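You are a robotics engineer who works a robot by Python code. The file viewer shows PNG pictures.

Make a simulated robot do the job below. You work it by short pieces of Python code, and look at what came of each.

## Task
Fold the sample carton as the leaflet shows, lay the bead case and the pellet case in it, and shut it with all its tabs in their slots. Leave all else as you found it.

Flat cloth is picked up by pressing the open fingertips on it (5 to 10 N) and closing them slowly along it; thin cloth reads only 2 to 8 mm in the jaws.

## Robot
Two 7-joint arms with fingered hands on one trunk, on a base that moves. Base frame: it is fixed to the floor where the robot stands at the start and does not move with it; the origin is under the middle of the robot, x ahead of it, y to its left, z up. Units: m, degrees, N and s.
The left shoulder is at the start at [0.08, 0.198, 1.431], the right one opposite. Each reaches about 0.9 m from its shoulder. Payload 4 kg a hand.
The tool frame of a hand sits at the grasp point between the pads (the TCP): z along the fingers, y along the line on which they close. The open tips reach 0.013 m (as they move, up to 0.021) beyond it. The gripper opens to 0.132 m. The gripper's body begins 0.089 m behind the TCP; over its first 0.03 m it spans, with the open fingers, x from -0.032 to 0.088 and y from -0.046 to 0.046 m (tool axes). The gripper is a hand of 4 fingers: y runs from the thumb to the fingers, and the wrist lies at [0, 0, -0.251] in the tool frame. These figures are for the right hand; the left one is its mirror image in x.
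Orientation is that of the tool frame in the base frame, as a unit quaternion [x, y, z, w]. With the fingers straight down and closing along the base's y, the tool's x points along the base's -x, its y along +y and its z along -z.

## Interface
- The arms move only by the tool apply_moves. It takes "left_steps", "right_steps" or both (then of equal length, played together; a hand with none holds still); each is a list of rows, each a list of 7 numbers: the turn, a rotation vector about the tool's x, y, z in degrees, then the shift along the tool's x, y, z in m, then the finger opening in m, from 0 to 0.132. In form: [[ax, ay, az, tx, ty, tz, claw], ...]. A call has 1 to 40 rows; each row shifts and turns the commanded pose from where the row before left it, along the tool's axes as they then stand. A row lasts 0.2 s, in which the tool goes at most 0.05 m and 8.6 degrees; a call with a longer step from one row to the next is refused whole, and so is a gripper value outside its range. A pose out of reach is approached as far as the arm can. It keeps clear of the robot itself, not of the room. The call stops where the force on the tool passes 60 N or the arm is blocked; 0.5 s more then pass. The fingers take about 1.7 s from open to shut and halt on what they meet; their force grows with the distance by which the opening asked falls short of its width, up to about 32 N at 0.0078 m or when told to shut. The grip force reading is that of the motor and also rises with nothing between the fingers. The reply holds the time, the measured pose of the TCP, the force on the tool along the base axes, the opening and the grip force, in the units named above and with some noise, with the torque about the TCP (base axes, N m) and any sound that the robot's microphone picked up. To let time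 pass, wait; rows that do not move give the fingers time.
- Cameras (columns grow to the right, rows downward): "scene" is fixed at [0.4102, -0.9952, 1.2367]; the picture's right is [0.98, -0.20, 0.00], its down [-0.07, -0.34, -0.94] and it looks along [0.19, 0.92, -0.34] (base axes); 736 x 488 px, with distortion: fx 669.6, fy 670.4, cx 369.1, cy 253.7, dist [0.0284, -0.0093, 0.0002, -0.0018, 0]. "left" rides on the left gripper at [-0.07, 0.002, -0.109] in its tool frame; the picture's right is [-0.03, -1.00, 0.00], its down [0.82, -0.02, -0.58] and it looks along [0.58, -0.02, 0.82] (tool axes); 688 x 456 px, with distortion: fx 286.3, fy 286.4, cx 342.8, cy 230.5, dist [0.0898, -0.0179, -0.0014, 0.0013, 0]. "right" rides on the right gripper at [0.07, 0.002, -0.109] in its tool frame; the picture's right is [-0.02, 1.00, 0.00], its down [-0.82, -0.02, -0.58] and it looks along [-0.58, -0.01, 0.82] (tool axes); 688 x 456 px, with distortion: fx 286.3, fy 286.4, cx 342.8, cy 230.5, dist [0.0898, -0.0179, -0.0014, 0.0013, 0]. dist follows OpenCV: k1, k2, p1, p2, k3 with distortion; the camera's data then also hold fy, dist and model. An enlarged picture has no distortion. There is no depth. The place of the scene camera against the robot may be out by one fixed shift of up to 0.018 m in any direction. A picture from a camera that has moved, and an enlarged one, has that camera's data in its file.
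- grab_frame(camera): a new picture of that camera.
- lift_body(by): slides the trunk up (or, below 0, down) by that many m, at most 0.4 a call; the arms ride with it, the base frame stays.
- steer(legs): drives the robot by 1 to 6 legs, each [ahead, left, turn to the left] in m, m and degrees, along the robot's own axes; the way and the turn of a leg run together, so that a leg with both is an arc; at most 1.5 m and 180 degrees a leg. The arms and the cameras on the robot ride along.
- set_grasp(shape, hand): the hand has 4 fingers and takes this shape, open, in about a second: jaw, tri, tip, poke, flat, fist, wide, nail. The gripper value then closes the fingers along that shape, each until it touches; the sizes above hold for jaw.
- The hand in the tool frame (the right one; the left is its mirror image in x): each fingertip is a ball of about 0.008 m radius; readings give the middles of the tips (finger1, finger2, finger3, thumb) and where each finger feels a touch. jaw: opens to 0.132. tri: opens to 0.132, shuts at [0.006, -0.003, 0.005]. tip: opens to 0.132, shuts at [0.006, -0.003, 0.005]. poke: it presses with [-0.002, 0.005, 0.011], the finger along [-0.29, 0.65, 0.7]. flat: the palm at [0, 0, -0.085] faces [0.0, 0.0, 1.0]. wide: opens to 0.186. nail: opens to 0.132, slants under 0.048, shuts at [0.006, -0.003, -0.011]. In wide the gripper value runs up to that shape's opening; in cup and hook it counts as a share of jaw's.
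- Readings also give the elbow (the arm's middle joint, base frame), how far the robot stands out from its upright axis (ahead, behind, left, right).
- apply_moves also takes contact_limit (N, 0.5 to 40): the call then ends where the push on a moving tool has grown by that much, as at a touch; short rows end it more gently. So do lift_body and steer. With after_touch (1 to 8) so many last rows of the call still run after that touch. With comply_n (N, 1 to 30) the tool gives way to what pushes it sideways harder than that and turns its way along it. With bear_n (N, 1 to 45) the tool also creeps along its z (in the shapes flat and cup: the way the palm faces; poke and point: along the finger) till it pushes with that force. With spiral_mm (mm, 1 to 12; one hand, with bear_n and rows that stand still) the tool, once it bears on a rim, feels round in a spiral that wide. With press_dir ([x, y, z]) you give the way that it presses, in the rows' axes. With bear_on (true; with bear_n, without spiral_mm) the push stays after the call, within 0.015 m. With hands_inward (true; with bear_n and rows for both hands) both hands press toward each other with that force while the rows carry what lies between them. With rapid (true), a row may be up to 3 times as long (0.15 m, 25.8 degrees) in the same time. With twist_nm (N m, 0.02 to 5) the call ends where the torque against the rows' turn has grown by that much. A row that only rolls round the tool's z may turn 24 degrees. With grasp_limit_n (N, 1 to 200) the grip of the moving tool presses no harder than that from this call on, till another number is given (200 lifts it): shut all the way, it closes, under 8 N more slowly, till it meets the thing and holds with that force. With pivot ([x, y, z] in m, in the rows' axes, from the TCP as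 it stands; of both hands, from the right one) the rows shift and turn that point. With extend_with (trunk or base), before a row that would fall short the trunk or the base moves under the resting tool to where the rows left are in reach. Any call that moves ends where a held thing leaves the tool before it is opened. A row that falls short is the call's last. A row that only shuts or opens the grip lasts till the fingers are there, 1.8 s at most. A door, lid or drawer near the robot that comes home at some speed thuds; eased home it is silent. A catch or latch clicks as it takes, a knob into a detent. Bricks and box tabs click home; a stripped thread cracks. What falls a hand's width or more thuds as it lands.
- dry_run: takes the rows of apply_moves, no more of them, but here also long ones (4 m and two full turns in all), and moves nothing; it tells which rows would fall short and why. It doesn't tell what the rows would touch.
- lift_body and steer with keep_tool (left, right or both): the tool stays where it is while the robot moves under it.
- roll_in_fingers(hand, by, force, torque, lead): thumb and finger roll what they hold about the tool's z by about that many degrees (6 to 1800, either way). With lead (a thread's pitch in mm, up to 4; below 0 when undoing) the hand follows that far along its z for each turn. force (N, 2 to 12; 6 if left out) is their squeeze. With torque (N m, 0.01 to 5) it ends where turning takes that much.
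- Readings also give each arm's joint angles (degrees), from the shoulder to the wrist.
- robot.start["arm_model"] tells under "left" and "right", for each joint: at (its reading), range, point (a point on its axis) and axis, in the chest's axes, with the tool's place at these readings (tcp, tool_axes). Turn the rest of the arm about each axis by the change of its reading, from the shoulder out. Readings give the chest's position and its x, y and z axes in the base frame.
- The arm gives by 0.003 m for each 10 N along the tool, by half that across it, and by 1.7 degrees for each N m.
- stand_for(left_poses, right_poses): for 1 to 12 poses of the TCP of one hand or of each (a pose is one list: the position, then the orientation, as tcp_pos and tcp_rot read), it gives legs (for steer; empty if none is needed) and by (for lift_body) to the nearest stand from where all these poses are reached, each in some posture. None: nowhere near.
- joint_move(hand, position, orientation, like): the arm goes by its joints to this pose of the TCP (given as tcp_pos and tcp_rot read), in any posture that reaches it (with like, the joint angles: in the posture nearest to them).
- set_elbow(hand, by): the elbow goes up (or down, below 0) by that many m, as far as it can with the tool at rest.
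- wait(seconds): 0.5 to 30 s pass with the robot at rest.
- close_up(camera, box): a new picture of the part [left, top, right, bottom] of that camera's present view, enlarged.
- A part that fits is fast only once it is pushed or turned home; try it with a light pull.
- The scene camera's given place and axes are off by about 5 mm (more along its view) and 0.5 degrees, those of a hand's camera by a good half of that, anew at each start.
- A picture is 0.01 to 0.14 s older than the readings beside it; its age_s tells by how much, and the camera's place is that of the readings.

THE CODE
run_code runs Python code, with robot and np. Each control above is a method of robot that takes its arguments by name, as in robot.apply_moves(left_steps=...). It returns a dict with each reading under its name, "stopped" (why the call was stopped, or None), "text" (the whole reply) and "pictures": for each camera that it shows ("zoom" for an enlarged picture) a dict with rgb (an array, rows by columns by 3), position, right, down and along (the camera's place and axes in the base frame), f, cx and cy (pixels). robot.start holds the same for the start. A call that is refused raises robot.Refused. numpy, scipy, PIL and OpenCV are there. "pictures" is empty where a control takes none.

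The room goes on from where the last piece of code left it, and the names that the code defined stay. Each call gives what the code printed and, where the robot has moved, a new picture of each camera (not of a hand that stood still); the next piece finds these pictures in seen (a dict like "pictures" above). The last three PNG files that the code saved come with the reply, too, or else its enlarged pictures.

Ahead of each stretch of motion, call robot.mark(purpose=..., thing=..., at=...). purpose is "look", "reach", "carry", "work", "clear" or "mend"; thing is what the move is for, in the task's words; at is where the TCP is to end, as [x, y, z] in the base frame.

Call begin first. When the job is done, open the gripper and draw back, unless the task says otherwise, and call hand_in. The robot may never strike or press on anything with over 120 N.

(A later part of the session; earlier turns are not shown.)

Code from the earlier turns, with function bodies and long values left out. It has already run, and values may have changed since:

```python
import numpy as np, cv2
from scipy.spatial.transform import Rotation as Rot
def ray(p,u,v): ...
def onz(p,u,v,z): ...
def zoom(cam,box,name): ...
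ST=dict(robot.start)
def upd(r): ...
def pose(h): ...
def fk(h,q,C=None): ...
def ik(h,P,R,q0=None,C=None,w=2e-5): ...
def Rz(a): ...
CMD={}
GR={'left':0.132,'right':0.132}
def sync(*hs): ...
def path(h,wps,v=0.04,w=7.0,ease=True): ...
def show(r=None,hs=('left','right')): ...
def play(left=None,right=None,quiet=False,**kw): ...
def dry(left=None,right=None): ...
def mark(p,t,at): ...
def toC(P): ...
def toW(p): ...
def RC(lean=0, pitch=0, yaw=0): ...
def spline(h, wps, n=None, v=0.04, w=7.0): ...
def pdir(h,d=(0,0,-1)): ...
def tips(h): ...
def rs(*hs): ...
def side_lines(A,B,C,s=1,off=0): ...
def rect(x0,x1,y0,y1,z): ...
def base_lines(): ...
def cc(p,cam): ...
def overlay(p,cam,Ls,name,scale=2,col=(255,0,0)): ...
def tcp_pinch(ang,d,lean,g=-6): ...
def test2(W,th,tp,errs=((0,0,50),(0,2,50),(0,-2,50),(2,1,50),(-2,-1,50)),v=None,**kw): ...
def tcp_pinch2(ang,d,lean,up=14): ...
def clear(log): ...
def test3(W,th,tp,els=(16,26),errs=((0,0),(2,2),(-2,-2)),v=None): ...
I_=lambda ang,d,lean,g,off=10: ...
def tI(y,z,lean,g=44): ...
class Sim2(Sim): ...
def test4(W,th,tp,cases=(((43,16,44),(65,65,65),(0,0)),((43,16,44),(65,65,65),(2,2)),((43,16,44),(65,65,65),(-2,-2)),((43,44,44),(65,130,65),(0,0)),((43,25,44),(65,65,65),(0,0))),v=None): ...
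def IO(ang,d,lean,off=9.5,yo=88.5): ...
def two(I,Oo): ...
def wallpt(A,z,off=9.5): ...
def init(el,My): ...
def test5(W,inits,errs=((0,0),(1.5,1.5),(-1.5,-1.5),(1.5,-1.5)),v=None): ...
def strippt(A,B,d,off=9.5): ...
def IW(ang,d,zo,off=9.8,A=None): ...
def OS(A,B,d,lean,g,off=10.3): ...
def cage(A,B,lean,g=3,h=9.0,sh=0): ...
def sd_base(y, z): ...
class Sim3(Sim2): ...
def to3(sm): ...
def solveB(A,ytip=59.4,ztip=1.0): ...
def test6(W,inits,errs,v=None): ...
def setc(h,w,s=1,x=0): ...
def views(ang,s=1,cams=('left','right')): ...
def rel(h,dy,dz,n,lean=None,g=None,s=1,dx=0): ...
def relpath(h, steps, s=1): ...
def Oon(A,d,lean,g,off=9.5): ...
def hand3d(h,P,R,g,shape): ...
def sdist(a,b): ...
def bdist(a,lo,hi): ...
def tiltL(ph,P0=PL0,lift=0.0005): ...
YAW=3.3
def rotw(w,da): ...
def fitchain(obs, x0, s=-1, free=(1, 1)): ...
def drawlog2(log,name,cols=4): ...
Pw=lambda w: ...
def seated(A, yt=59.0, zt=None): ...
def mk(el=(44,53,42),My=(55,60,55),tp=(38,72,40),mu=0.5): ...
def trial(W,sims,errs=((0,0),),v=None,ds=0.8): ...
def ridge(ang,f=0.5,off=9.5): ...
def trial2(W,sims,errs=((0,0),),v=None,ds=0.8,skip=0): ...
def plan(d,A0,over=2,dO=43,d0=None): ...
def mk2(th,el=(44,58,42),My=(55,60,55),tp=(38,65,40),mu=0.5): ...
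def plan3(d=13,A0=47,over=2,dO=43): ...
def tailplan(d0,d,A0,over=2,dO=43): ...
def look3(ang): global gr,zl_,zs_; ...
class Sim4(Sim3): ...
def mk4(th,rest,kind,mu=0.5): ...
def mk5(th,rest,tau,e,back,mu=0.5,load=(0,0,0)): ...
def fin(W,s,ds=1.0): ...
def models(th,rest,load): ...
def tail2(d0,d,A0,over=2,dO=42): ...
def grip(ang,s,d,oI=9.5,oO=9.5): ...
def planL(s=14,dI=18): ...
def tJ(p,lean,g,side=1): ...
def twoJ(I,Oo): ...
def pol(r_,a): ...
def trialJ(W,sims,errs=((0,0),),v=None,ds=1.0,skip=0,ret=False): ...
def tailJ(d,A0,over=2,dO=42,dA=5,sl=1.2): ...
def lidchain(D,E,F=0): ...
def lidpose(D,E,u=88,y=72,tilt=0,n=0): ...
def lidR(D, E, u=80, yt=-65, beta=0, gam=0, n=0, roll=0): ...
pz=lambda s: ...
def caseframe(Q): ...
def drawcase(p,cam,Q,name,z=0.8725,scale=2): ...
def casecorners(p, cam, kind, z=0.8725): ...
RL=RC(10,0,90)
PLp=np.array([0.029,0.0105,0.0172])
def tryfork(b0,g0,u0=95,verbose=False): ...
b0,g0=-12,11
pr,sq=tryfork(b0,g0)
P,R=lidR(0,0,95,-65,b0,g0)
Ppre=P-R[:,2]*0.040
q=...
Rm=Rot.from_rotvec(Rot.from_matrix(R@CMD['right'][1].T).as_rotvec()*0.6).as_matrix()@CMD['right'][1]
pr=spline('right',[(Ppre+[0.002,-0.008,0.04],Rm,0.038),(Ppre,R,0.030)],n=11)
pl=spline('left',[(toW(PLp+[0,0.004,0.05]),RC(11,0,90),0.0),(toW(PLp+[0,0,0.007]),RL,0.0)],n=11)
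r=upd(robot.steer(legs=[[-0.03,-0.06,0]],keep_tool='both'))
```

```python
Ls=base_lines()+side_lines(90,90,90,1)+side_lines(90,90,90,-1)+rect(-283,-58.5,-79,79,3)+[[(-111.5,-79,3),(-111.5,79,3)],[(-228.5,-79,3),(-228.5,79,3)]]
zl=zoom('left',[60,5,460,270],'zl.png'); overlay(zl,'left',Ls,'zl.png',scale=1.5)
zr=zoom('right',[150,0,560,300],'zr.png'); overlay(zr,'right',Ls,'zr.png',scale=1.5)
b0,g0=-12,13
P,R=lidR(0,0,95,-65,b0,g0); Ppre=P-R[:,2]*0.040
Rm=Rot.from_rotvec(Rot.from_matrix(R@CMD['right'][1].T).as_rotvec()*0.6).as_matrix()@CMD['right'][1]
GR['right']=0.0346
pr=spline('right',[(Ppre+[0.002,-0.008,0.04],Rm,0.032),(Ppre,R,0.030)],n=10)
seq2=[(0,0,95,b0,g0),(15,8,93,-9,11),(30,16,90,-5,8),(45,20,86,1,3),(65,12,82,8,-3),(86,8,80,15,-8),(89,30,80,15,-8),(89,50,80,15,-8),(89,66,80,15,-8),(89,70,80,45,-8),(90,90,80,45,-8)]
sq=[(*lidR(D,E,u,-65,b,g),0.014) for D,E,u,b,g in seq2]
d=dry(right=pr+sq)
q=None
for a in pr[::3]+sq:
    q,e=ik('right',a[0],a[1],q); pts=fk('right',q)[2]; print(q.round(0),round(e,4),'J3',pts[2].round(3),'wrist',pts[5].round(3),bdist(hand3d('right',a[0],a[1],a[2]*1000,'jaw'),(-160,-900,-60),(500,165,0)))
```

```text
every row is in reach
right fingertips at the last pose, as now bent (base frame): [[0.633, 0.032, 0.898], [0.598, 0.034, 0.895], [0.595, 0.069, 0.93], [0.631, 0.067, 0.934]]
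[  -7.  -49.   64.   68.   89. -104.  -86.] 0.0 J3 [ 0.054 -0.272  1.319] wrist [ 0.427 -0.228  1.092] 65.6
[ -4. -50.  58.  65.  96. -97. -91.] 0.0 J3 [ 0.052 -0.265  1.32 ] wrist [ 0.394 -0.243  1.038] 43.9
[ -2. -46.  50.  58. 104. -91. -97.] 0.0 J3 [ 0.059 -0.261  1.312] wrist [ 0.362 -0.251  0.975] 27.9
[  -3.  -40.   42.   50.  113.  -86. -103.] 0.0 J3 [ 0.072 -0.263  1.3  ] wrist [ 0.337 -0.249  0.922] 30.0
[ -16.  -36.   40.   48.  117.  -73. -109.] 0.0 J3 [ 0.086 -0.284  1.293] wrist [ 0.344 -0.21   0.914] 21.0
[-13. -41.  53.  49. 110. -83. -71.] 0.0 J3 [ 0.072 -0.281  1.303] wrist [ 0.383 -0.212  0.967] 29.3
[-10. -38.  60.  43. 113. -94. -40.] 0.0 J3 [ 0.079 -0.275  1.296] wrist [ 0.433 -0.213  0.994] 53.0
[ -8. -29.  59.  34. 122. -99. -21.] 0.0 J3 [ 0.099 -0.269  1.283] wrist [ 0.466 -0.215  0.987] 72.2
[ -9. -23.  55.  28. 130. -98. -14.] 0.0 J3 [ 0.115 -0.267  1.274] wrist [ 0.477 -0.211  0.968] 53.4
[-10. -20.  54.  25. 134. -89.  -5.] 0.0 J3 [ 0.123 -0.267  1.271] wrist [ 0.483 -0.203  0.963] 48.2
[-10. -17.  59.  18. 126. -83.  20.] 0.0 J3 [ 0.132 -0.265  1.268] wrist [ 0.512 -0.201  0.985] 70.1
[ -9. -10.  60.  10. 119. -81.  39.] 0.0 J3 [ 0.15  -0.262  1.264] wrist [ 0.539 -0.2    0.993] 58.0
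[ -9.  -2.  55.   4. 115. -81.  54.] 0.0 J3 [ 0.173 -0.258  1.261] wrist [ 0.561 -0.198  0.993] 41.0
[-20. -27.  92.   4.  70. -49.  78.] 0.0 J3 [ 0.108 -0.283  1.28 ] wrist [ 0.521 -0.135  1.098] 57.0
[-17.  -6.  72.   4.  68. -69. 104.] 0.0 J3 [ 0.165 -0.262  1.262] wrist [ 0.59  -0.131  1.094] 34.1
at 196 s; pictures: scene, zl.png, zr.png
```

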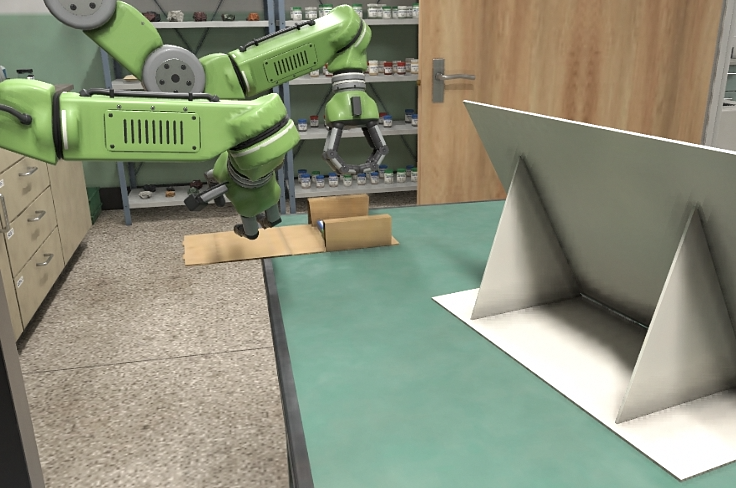

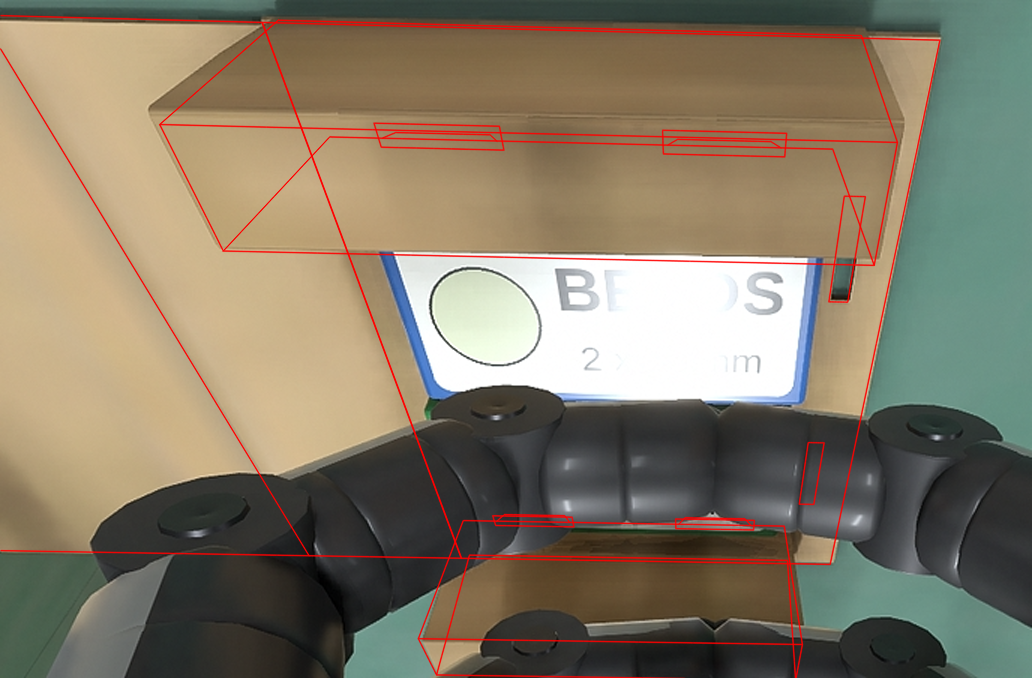

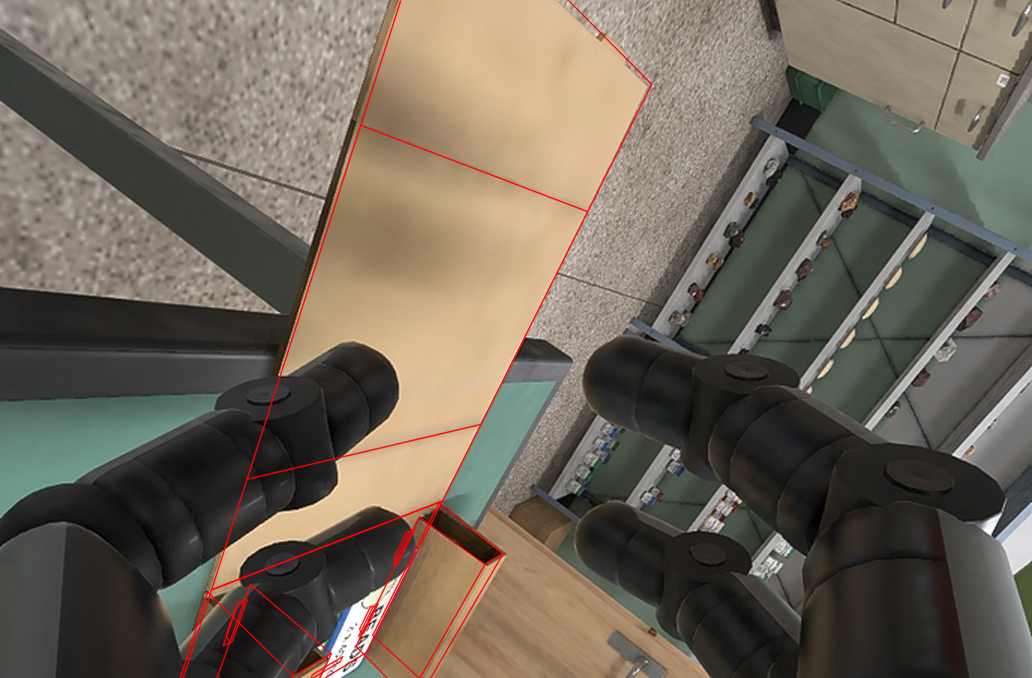

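```python
pl=spline('left',[(toW(PLp+[0,0.004,0.05]),RC(11,0,90),0.0),(toW(PLp+[0,0,0.007]),RL,0.0)],n=len(pr))
mark('reach','sample carton',P)
r=play(left=pl,right=pr)
print(tips('left'),tips('right'),ST['right_elbow'])
```

```text
t 199.2 stopped: None
left [0.6154 0.1278 0.8843] err [-2.7  1.6  0.1] [-0.1 -0.2 -0. ] F [0.5, 0.2, -0.1] T [0.03, 0.01, -0.01] w 0.0 gf 31.9 q [4.5, 8.4, 15.8, 74.2, 52.0, -121.6, -138.0]
right [ 0.3806 -0.0043  0.8697] err [ 0.9  1.8 -0.9] [ 0.3 -0.1  0.1] F [-0.1, -0.8, -0.3] T [0.0, -0.04, 0.0] w 0.0301 gf 0.1 q [-3.5, -39.5, 41.6, 50.9, 113.8, -86.2, -103.3]
  > left joints allow a turn about the tool's z of: [30.0, -320.0]
  > right joints allow a turn about the tool's z of: [290.0, -70.0]
  > stops so far: 2
[[22.3673 31.9489 33.0692]
 [21.0301 -3.6007 38.7695]
 [31.3292 -3.4547 39.0833]
 [30.3688 31.7591 32.6223]] [[-231.9354  -92.8364   30.9049]
 [-197.4111 -100.5256   32.3743]
 [-196.7271 -109.3297  -13.6956]
 [-231.64   -101.6541  -15.6736]] [0.1145, -0.2639, 1.1338]
at 199 s; pictures: scene, right, left
```

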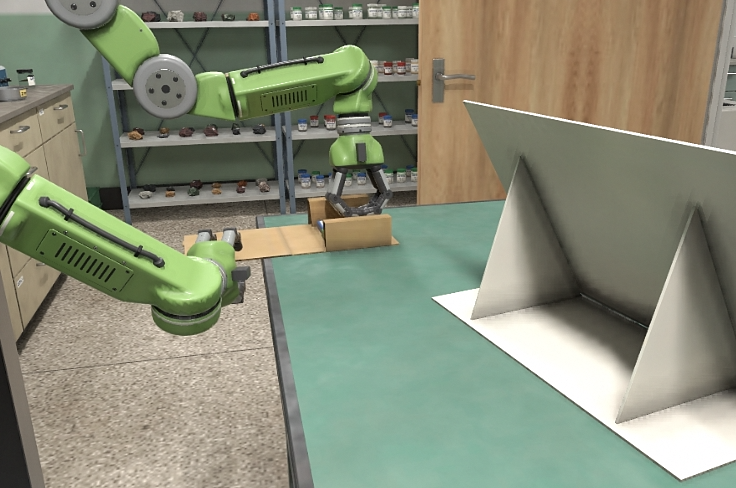

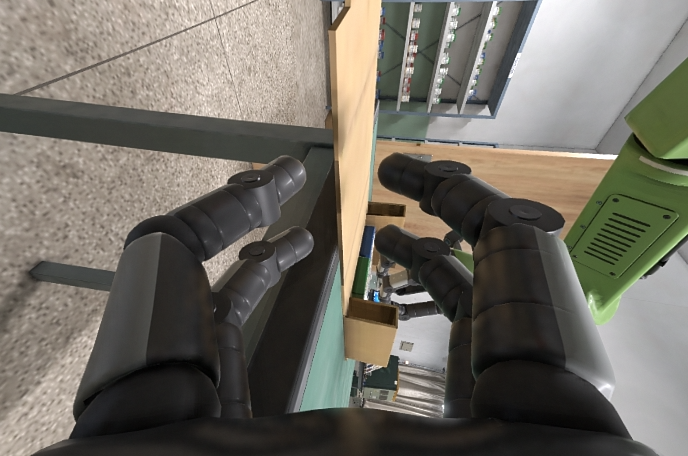

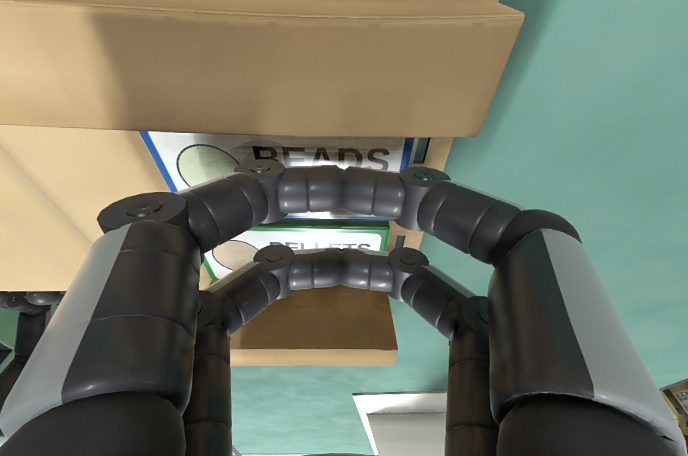

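```python
rs('left','right')
mark('work','sample carton',toW(PLp))
PL=CMD['left'][0]+np.array([0.001,0,-0.006])
r=play(left=path('left',[(PL,RL,0.0,2),(PL,RL,0.0,5)]),bear_n=14,bear_on=True,press_dir=pdir('left'))
print(tips('left'))
rs('right')
P,R=lidR(0,0,92,-63,b0,g0)
mark('reach','sample carton',P)
r=play(right=path('right',[(P-R[:,2]*0.012,R,0.022,2),(P,R,0.013,2)]))
print(tips('right'),ST['left_ft_force'])
```

```text
t 200.8 stopped: None
left [0.6184 0.1282 0.8765] err [ 2.   0.4 -1.8] [ 0.5 -0.1  0.1] F [-2.0, 0.8, 13.6] T [0.28, 0.11, 0.04] w 0.0 gf 32.1 q [4.1, 9.7, 14.5, 72.5, 49.9, -118.9, -139.4]
  > left_mean force: [-1.85, 0.32, 15.48]
  > left_still pressing with: 14
  > right_mean force: [0.18, -0.31, 0.1]
  > left joints allow a turn about the tool's z of: [30.0, -320.0]
  > stops so far: 2
[[24.2401 32.486  26.7166]
 [24.1114 -3.5312 30.8194]
 [34.4104 -3.3601 31.1207]
 [33.24   32.4239 26.8509]]
t 202.7 stopped: None
right [0.3899 0.0345 0.864 ] err [ 0.5 -0.2  1.5] [ 0.2 -0.3  0.4] F [-0.2, 0.4, 0.4] T [-0.01, 0.03, 0.0] w 0.0133 gf 0.1 q [-16.1, -34.4, 38.6, 48.8, 117.0, -73.6, -108.3]
  > left_still pressing with: 14
  > right joints allow a turn about the tool's z of: [290.0, -70.0]
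  > stops so far: 2
[[-220.2573  -55.0136   16.0909]
 [-185.7354  -64.3158   18.688 ]
 [-184.8677  -68.9413  -11.0919]
 [-220.1743  -62.4341  -12.3923]] [-1.4, 0.3, 12.7]
at 203 s; pictures: scene, right, left
```

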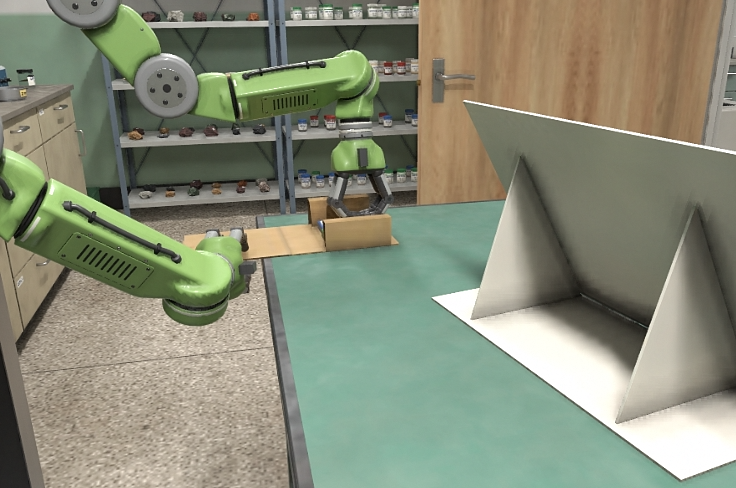

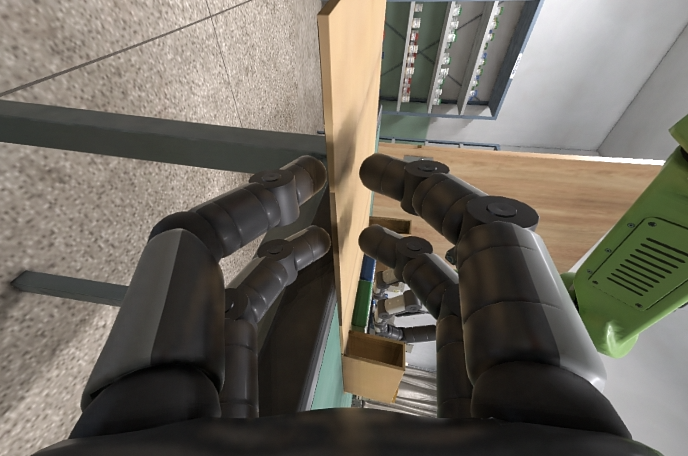

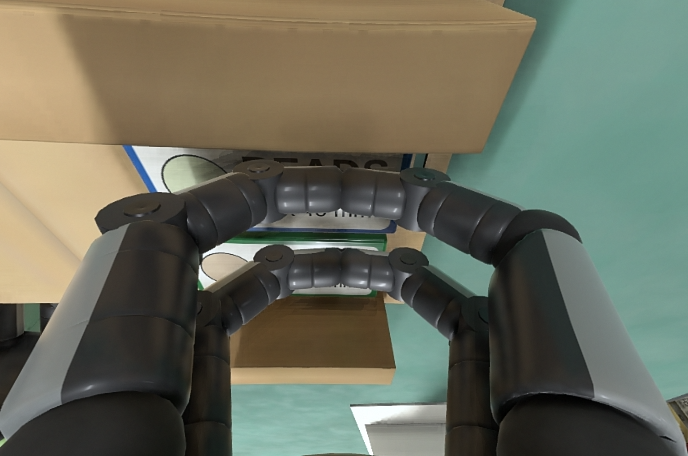

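```python
rs('right')
ws=[(*lidR(D,E,u,-63,b,g,n=4),0.013) for D,E,u,b,g in [(4,2,92,-11,12.5),(15,7,91,-9,11),(30,14,89,-5,8),(46,18,86,1,3),(56,14,84,5,0)]]
pr=spline('right',ws,v=0.014,w=5)
print(len(pr))
mark('work','sample carton',ws[-1][0])
r=play(right=pr)
print(tips('right'),ST['left_ft_force'])
def lid_lines(D,E,F):
    c=lidchain(D,E,F); L=[]
    for p in c[:4]: L.append([(p[0],-79,p[1]),(p[0],79,p[1])])
    for i in range(3):
        for k in(-79,79): L.append([(c[i][0],k,c[i][1]),(c[i+1][0],k,c[i+1][1])])
    for k in(-1,1): L+=[[(c[3][0],k*24,c[3][1]),(c[4][0],k*26,c[4][1])],[(c[4][0],k*26,c[4][1]),(c[4][0],k*46,c[4][1])],[(c[4][0],k*46,c[4][1]),(c[3][0],k*48,c[3][1])]]
    return L
def chk(D,E,F,box=[200,90,430,270],cam='scene',name='z.png'):
    z=zoom(cam,box,name); overlay(z,cam,rect(-58.5,71,-79,79,3)+lid_lines(D,E,F),name,scale=1.4); return z
z=chk(56,14,0)
```

```text
16
t 206.4 stopped: None
right [0.4789 0.0391 0.9846] err [-1.4 -0.6 -1. ] [ 0.4 -0.  -0.2] F [-2.0, -0.4, -1.6] T [0.01, 0.06, -0.03] w 0.0134 gf 0.0 q [-8.8, -25.4, 55.3, 32.5, 126.7, -98.2, -18.1]
  > left_still pressing with: 14
  > right_touch: [-, -, [-0.0201, -0.0075, 0.0062], -]
  > right joints allow a turn about the tool's z of: [200.0, -160.0]
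  > stops so far: 2
[[-106.9321  -63.5478  146.6265]
 [ -94.4292  -65.1958  113.0706]
 [-121.226   -62.4482  102.8731]
 [-134.4857  -62.2397  136.3578]] [0.2, -0.1, 12.9]
at 206 s; pictures: scene, right, z.png
```

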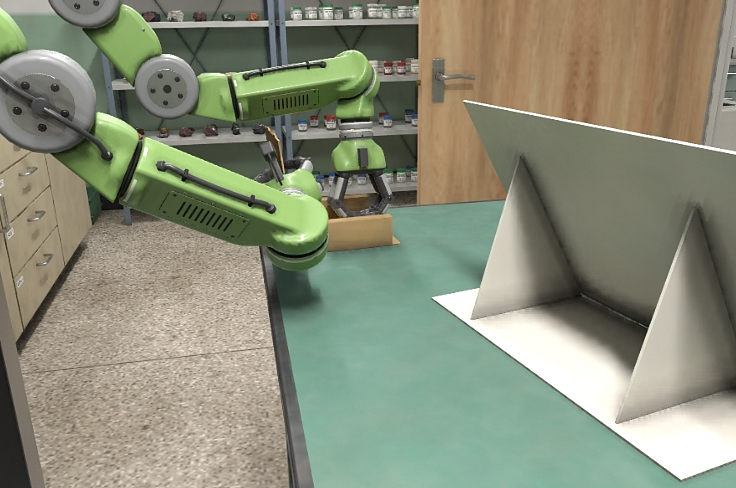

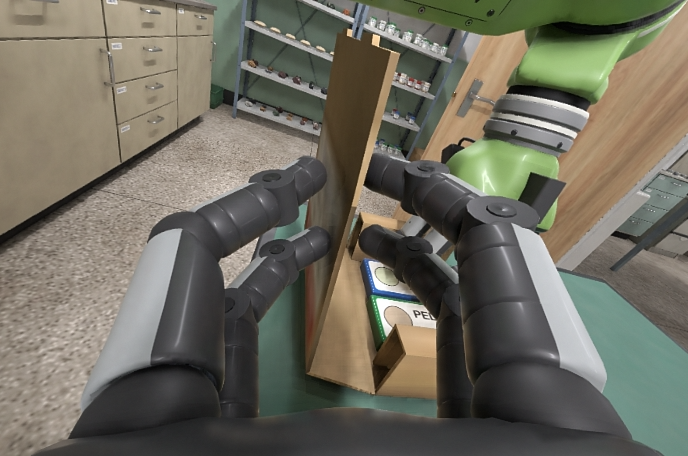

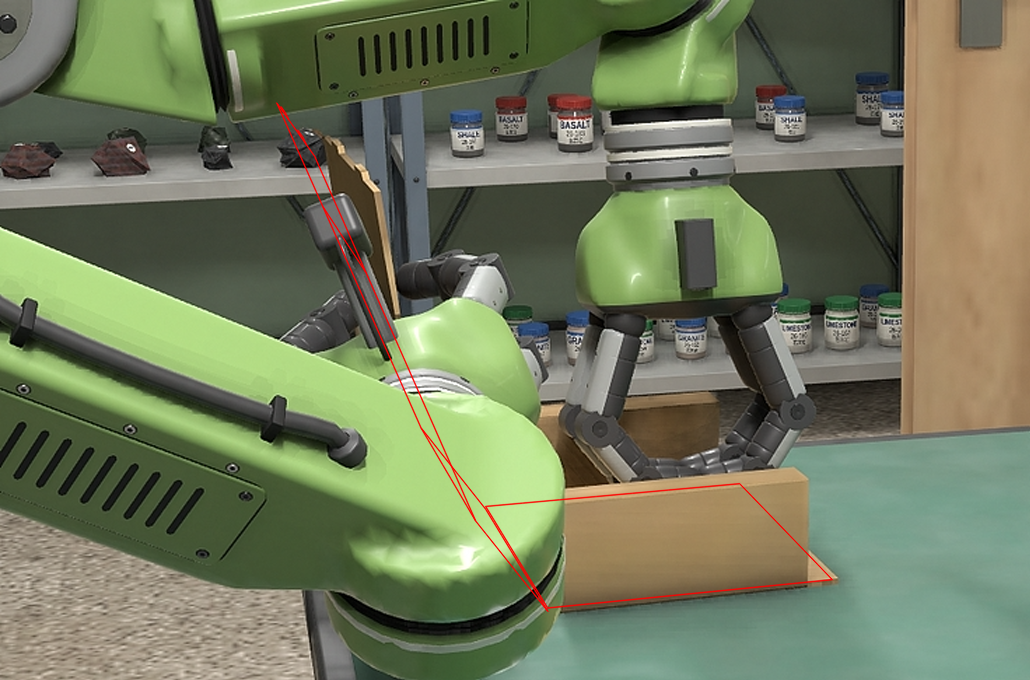

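```python
zr=zoom('right',[200,10,520,420],'zr.png'); q=cc(zr,'right'); print(zr['rgb'].shape)
g=robot.grab_frame(camera='right')['pictures']['right']; q=cc(g,'right')
def ony(q,u,v,y):
    o,d=ray(q,u,v); o=toC(o)*1000; d=d@Rz(YAW); return o+d*(y-o[1])/d[1]
for nm,uv in[('D',(375,392)),('E',(308,373)),('F',(354,208)),('end',(395,55))]: print(nm,ony(q,*uv,-79).round(1))
print((toC(fk('left',ST['left_joint angles'])[2])*1000).round(0))
zs=zoom('scene',[140,30,420,215],'zs.png')
```

```text
(452, 688, 3)
D [-52.1 -79.    2.3]
E [-103.4  -79.    17.8]
F [-115.4  -79.   137.3]
end [-121.2  -79.   189.4]
[[-412.   44.  669.]
 [-412.   44.  569.]
 [-382.   45.  404.]
 [-282.   46.  264.]
 [-181.   48.  240.]
 [  25.   51.  264.]
 [  26.   39.  195.]]
at 206 s; pictures: zr.png, zs.png
```

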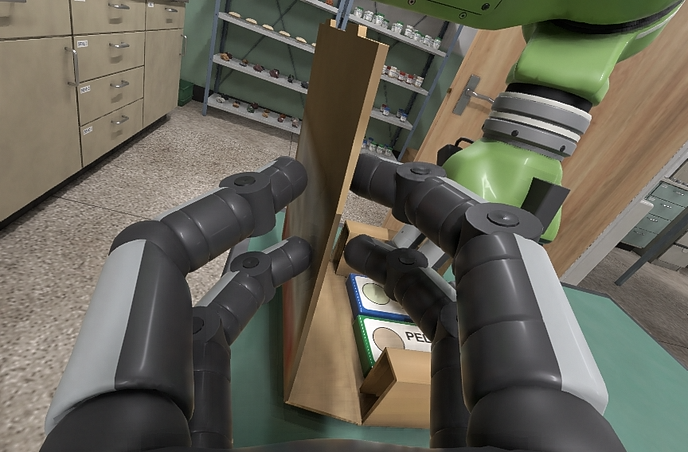

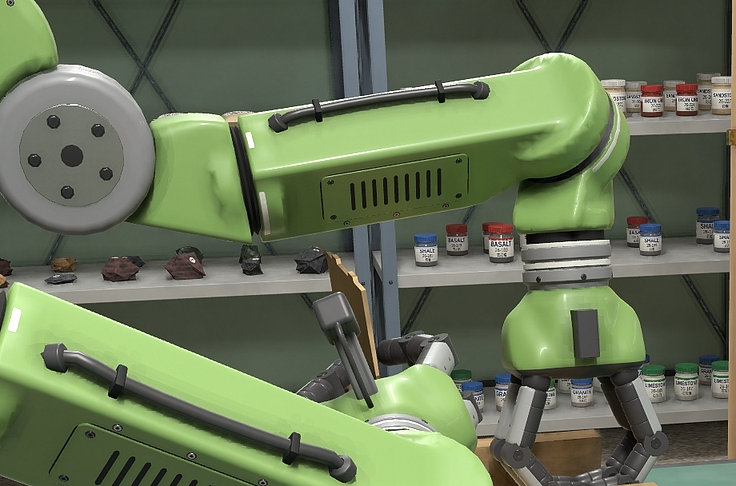

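```python
r=upd(robot.wait(seconds=1.0)); show(r)
zr=zoom('right',[250,280,450,412],'zr.png')
overlay(zr,'right',rect(-58.5,71,-79,79,3)+side_lines(90,90,90,-1)+lid_lines(18,66,0),'zr2.png',scale=1.5)
g=robot.grab_frame(camera='right')['pictures']['right']; overlay(g,'right',rect(-58.5,71,-79,79,3)+side_lines(90,90,90,-1)+lid_lines(18,66,0),'g.png',scale=1.6)
qs=cc(zs,'scene')
for uv in[(258,241),(330,228),(420,214),(500,197),(517,215)]:
    print(uv,[ony(qs,*uv,y).round(0) for y in(10,50)])
```

```text
t 207.4 stopped: None
left [0.6192 0.1268 0.8757] err [ 2.8 -1.  -2.6] [ 0.4 -0.2  0.1] F [0.2, -1.4, 12.9] T [0.34, 0.1, 0.02] w 0.0 gf 32.1 q [4.1, 10.4, 13.0, 73.4, 50.0, -119.1, -139.3]
right [0.4789 0.039  0.9845] err [-1.4 -0.7 -1.1] [ 0.3 -0.2 -0. ] F [-2.3, -0.3, -1.1] T [0.03, -0.01, 0.03] w 0.0136 gf 0.2 q [-8.8, -25.4, 55.3, 32.5, 126.7, -98.2, -18.2]
  > left_mean force: [-0.2, -0.76, 13.15]
  > left_still pressing with: 14
  > right_mean force: [-1.5, 0.04, -0.97]
  > right_touch: [-, -, [-0.0201, -0.0067, 0.0054], -]
  > stops so far: 2
(258, 241) [array([-174.,   10.,  207.]), array([-171.,   50.,  201.])]
(330, 228) [array([-129.,   10.,  213.]), array([-125.,   50.,  207.])]
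(420, 214) [array([-72.,  10., 218.]), array([-66.,  50., 213.])]
(500, 197) [array([-21.,  10., 226.]), array([-13.,  50., 221.])]
(517, 215) [array([-10.,  10., 215.]), array([ -1.,  50., 209.])]
at 207 s; pictures: scene, zr.png, zr2.png, g.png
```

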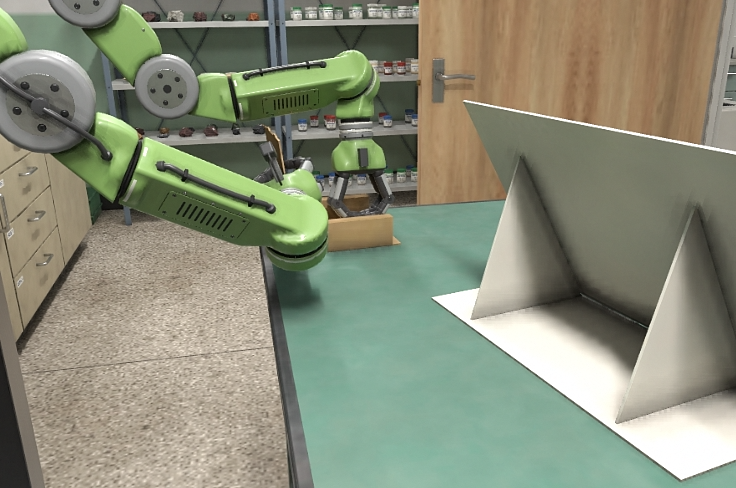

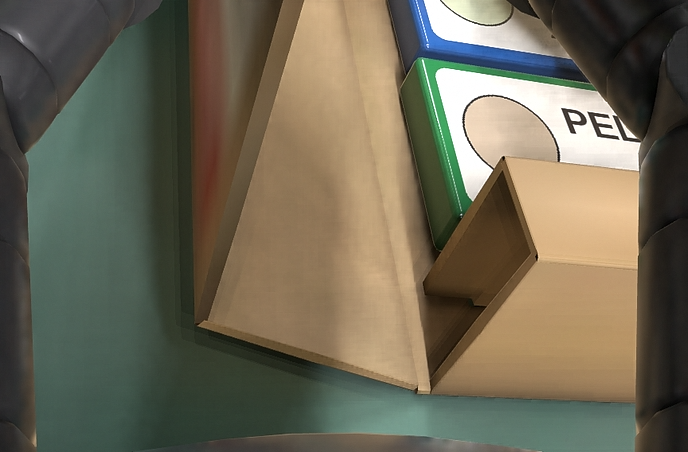

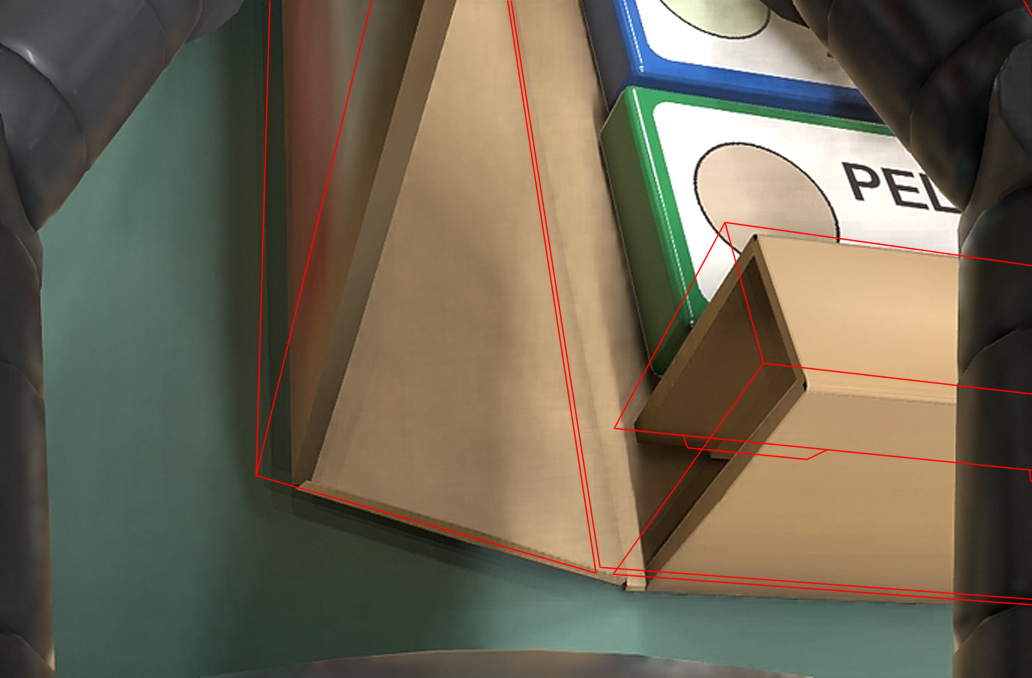

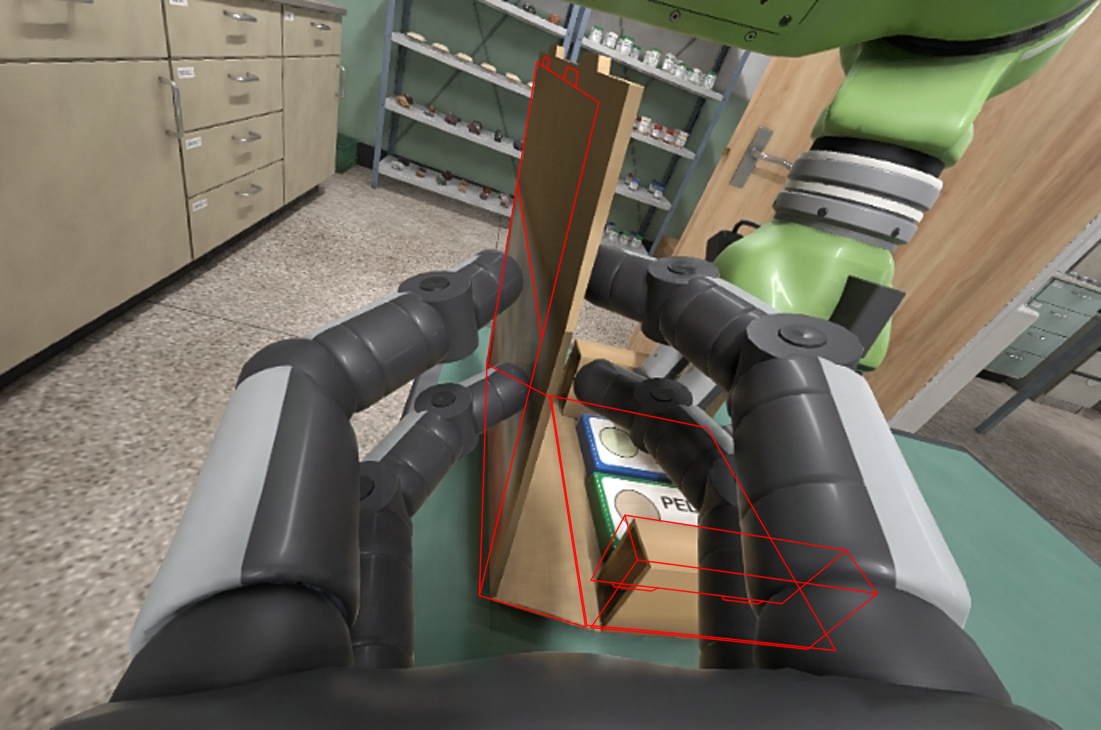

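```python
qr=cc(zr,'right')
def onzC(q,u,v,z): return toC(onz(q,u,v,0.86+z/1000))*1000
for nm,uv,z_,ex in[('D corner',(420,389),3,(-58.5,-79)),('wall outer top',(537,259),50.5,(-56,-79)),('wall inner top',(503,158),50.5,(-56,-59)),('inner foot',(425,285),3,(-56,-59))]: print(nm,onzC(qr,*uv,z_).round(1),ex)
zl=zoom('left',[110,0,540,285],'zl.png'); overlay(zl,'left',base_lines()+side_lines(90,90,90,1)+side_lines(90,90,90,-1),'zl.png',scale=1.5)
zl2=zoom('left',[190,215,440,380],'zl2.png'); overlay(zl2,'left',base_lines()+side_lines(90,90,90,1)+side_lines(90,90,90,-1),'zl2.png',scale=1.5)
```

```text
D corner [-54.4 -81.    3. ] (-58.5, -79)
wall outer top [-51.2 -81.8  50.5] (-56, -79)
wall inner top [-52.1 -60.8  50.5] (-56, -59)
inner foot [-48.9 -58.3   3. ] (-56, -59)
at 207 s; pictures: zl.png, zl2.png
```

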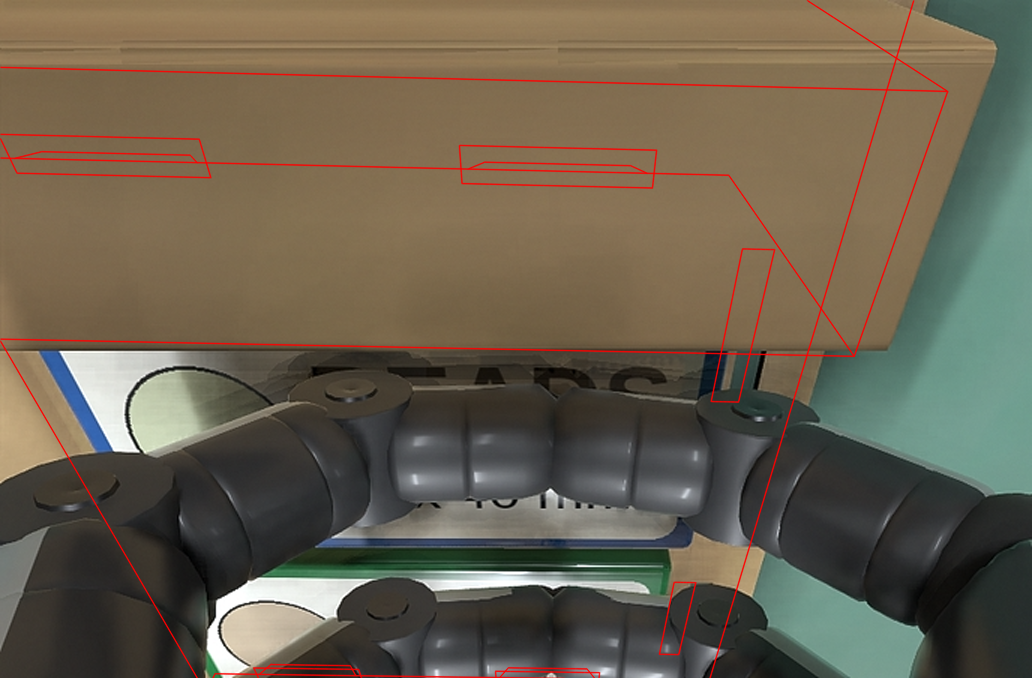

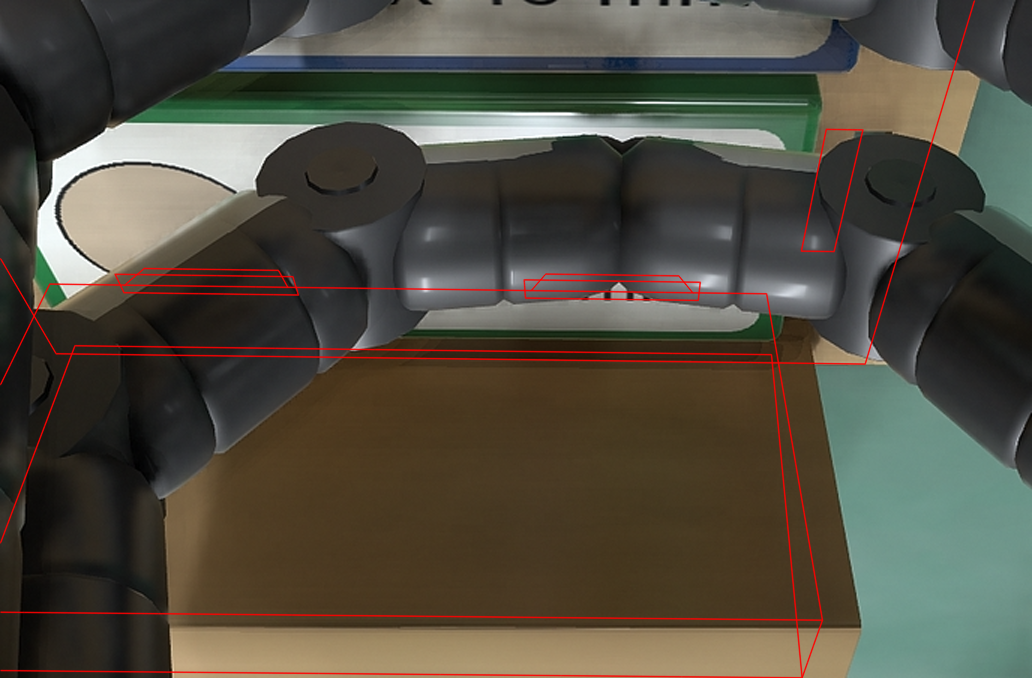

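```python
O=toW([0.0045,-0.0008,0]); YAW=4.4
mark('work','sample carton',pose('left')[0])
r=upd(robot.set_elbow(hand='left',by=0.08)); show(r,['left']); print(ST['left_elbow'])
sync('left')
PL=CMD['left'][0]
r=play(left=path('left',[(PL,CMD['left'][1],0.0,6)]),bear_n=28,bear_on=True,press_dir=pdir('left'))
print(tips('left'))
print((toC(fk('left',ST['left_joint angles'])[2])*1000).round(0))
```

```text
t 208.7 stopped: None
left [0.6196 0.1269 0.8754] err [ 3.2 -0.9 -2.9] [ 0.4 -0.2  0.1] F [0.7, 0.0, 11.5] T [0.29, 0.07, -0.01] w 0.0 gf 32.3 q [4.1, -1.1, 40.8, 50.5, 45.0, -109.7, -145.4]
  > right_touch: [-, -, [-0.0204, -0.0088, 0.0055], -]
  > stops so far: 2
[0.309, 0.15, 1.1583]
t 210.4 stopped: None
left [0.6201 0.1273 0.8736] err [ 0.5  0.4 -1.8] [ 0.7 -0.5 -0. ] F [-2.7, -0.6, 27.7] T [0.64, 0.19, 0.08] w 0.0 gf 32.0 q [3.8, -0.5, 40.2, 50.3, 43.9, -108.8, -145.6]
  > left_mean force: [-2.16, -1.0, 24.88]
  > left_still pressing with: 28
  > right_mean force: [-1.15, -0.11, -0.79]
  > right_touch: [-, -, [-0.0205, -0.0078, 0.0062], -]
  > left joints allow a turn about the tool's z of: [20.0, -330.0]
  > stops so far: 2
[[20.9178 32.2586 23.6695]
 [21.0234 -4.2667 27.7087]
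 [31.32   -4.3029 28.1173]
 [30.901  31.5363 24.1832]]
[[-418.   54.  672.]
 [-417.   54.  572.]
 [-418.   54.  404.]
 [-283.   53.  299.]
 [-185.   52.  263.]
 [  23.   50.  264.]
 [  23.   39.  195.]]
at 210 s; pictures: scene
```

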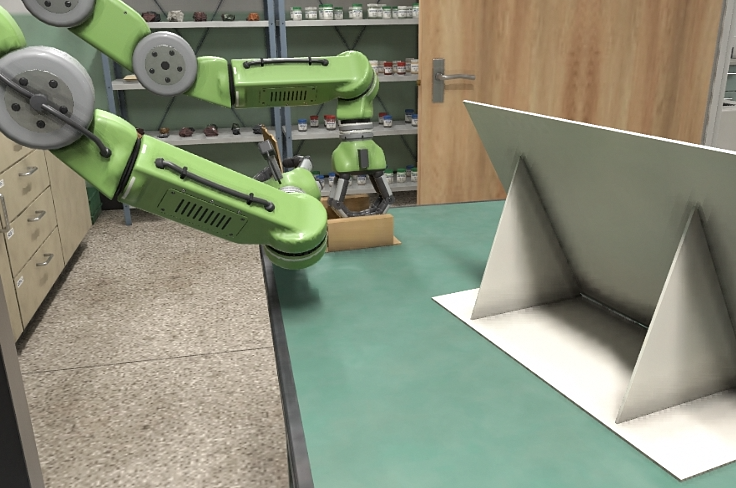

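```python
rs('right')
P1,R1=lidR(16,68,78,-63,12,0,n=3)
P2,R2=lidR(16,68,78,-63,12,0,n=1)
print(toC(CMD['right'][0])*1000,toC(P1)*1000, bdist(hand3d('right',P1,R1,13,'jaw'),(-185,-900,-60),(500,165,0)))
mark('reach','sample carton',P2)
r=play(right=path('right',[(P1,R1,0.012,4)]),quiet=True); print(r['stopped'],ST['right_ft_force'])
r=play(right=path('right',[(P2,R2,0.0,1),(P2,R2,0.0,2)]),grasp_limit_n=16)
print(tips('right'))
g=robot.grab_frame(camera='right')['pictures']['right']; overlay(g,'right',rect(-58.5,71,-79,79,3)+side_lines(90,90,90,-1)+lid_lines(16,68,0),'g.png',scale=1.6)
```

```text
[-122.5481  -67.6525  127.2   ] [-115.6504  -67.8907   93.8864] 33.4
None [-1.2, -0.8, 0.5]
t 212.9 stopped: None
right [0.4825 0.0395 0.9541] err [0.3 2.7 0.4] [ 0.1 -0.2  0.1] F [-2.4, 2.2, 0.1] T [-0.01, -0.03, 0.09] w 0.0067 gf 15.8 q [-10.1, -23.8, 51.5, 28.3, 128.2, -91.0, -14.6]
  > left_mean force: [-2.03, -1.41, 27.35]
  > left_still pressing with: 28
  > right_mean force: [-1.99, 1.45, 0.27]
  > right_touch: [[0.0182, -0.0027, 0.0004], [-0.0184, 0.0003, 0.0039], [-0.018, -0.0042, 0.0047], [0.0183, -0.007, 0.0054]]
  > right joints allow a turn about the tool's z of: [190.0, -160.0]
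  > stops so far: 2
[[-115.4113  -62.8962  112.0974]
 [-109.1464  -62.7475   77.3715]
 [-123.0335  -59.8895   75.4629]
 [-130.1403  -58.9518  110.602 ]]
at 213 s; pictures: scene, right, g.png
```

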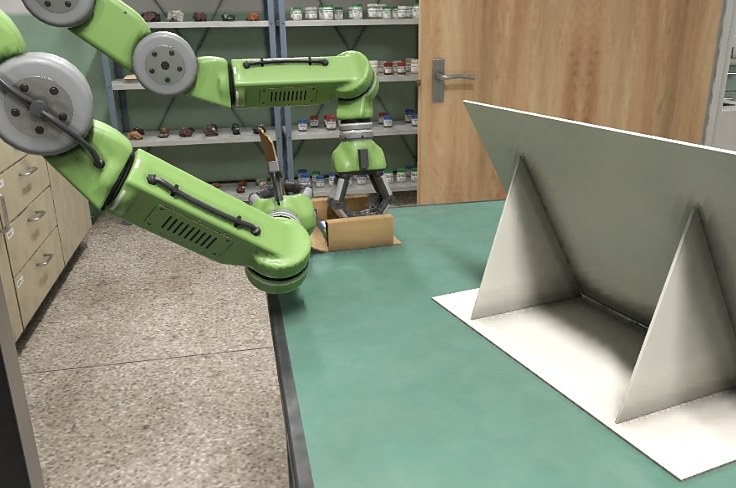

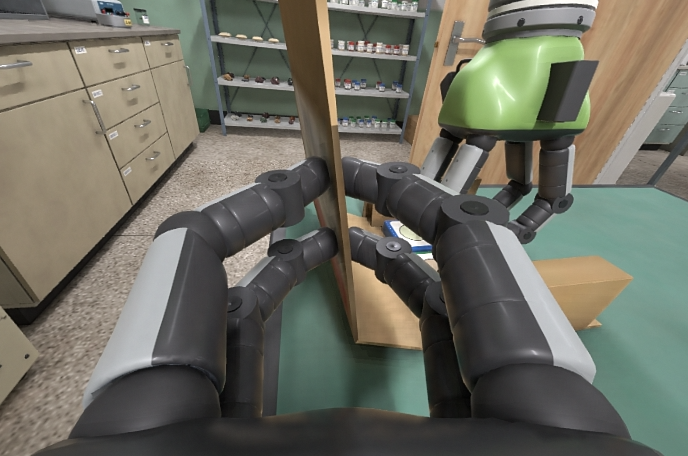

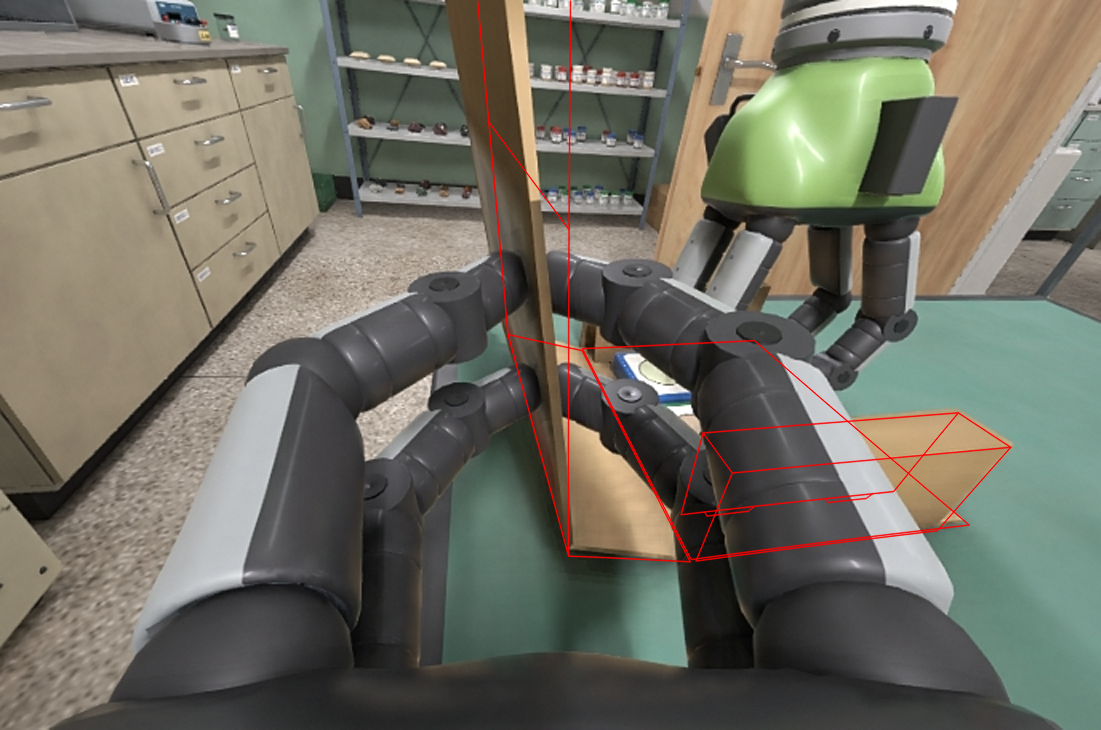

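```python
rs('right')
ws=[(*lidR(D,E,77,-62,12,0,n=n),0.0) for D,E,n in [(26,66,1),(36,63,1),(48,56,1),(60,47,0)]]
pr=spline('right',ws,v=0.006,w=2.5)
print(len(pr),[ (toC(w[0])*1000).round(0) for w in ws])
mark('work','sample carton',ws[-1][0])
r=play(right=pr+[pr[-1]]*2)
print(tips('right'))
g=robot.grab_frame(camera='right')['pictures']['right']; overlay(g,'right',rect(-58.5,71,-79,79,3)+side_lines(90,90,90,-1)+lid_lines(60,47,0),'g.png',scale=1.6)
z=chk(60,47,0)
```

```text
12 [array([-103.,  -67.,  102.]), array([-89., -67., 109.]), array([-75., -67., 116.]), array([-63., -67., 121.])]
t 215.8 stopped: None
right [0.5374 0.0409 0.9794] err [ 1.3 -1.1 -1.9] [ 0.1 -0.1  0.1] F [-1.4, 1.4, -8.7] T [0.01, -0.06, 0.1] w 0.0067 gf 15.7 q [-8.8, -19.7, 58.5, 23.9, 120.2, -88.5, 15.2]
  > left_mean force: [-1.81, -3.76, 28.49]
  > left_still pressing with: 28
  > right_mean force: [-0.97, 0.52, -8.36]
  > right_touch: [[0.0172, -0.0016, 0.0022], [-0.0189, -0.0009, 0.0025], [-0.0177, -0.0041, 0.0047], [0.0191, -0.006, 0.0049]]
  > right joints allow a turn about the tool's z of: [160.0, -200.0]
  > stops so far: 2
[[-53.6468 -65.6901 135.271 ]
 [-61.5089 -65.5756 100.8714]
 [-75.0348 -62.7321 104.5624]
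 [-66.5674 -61.4404 138.8835]]
at 216 s; pictures: scene, right, g.png, z.png
```

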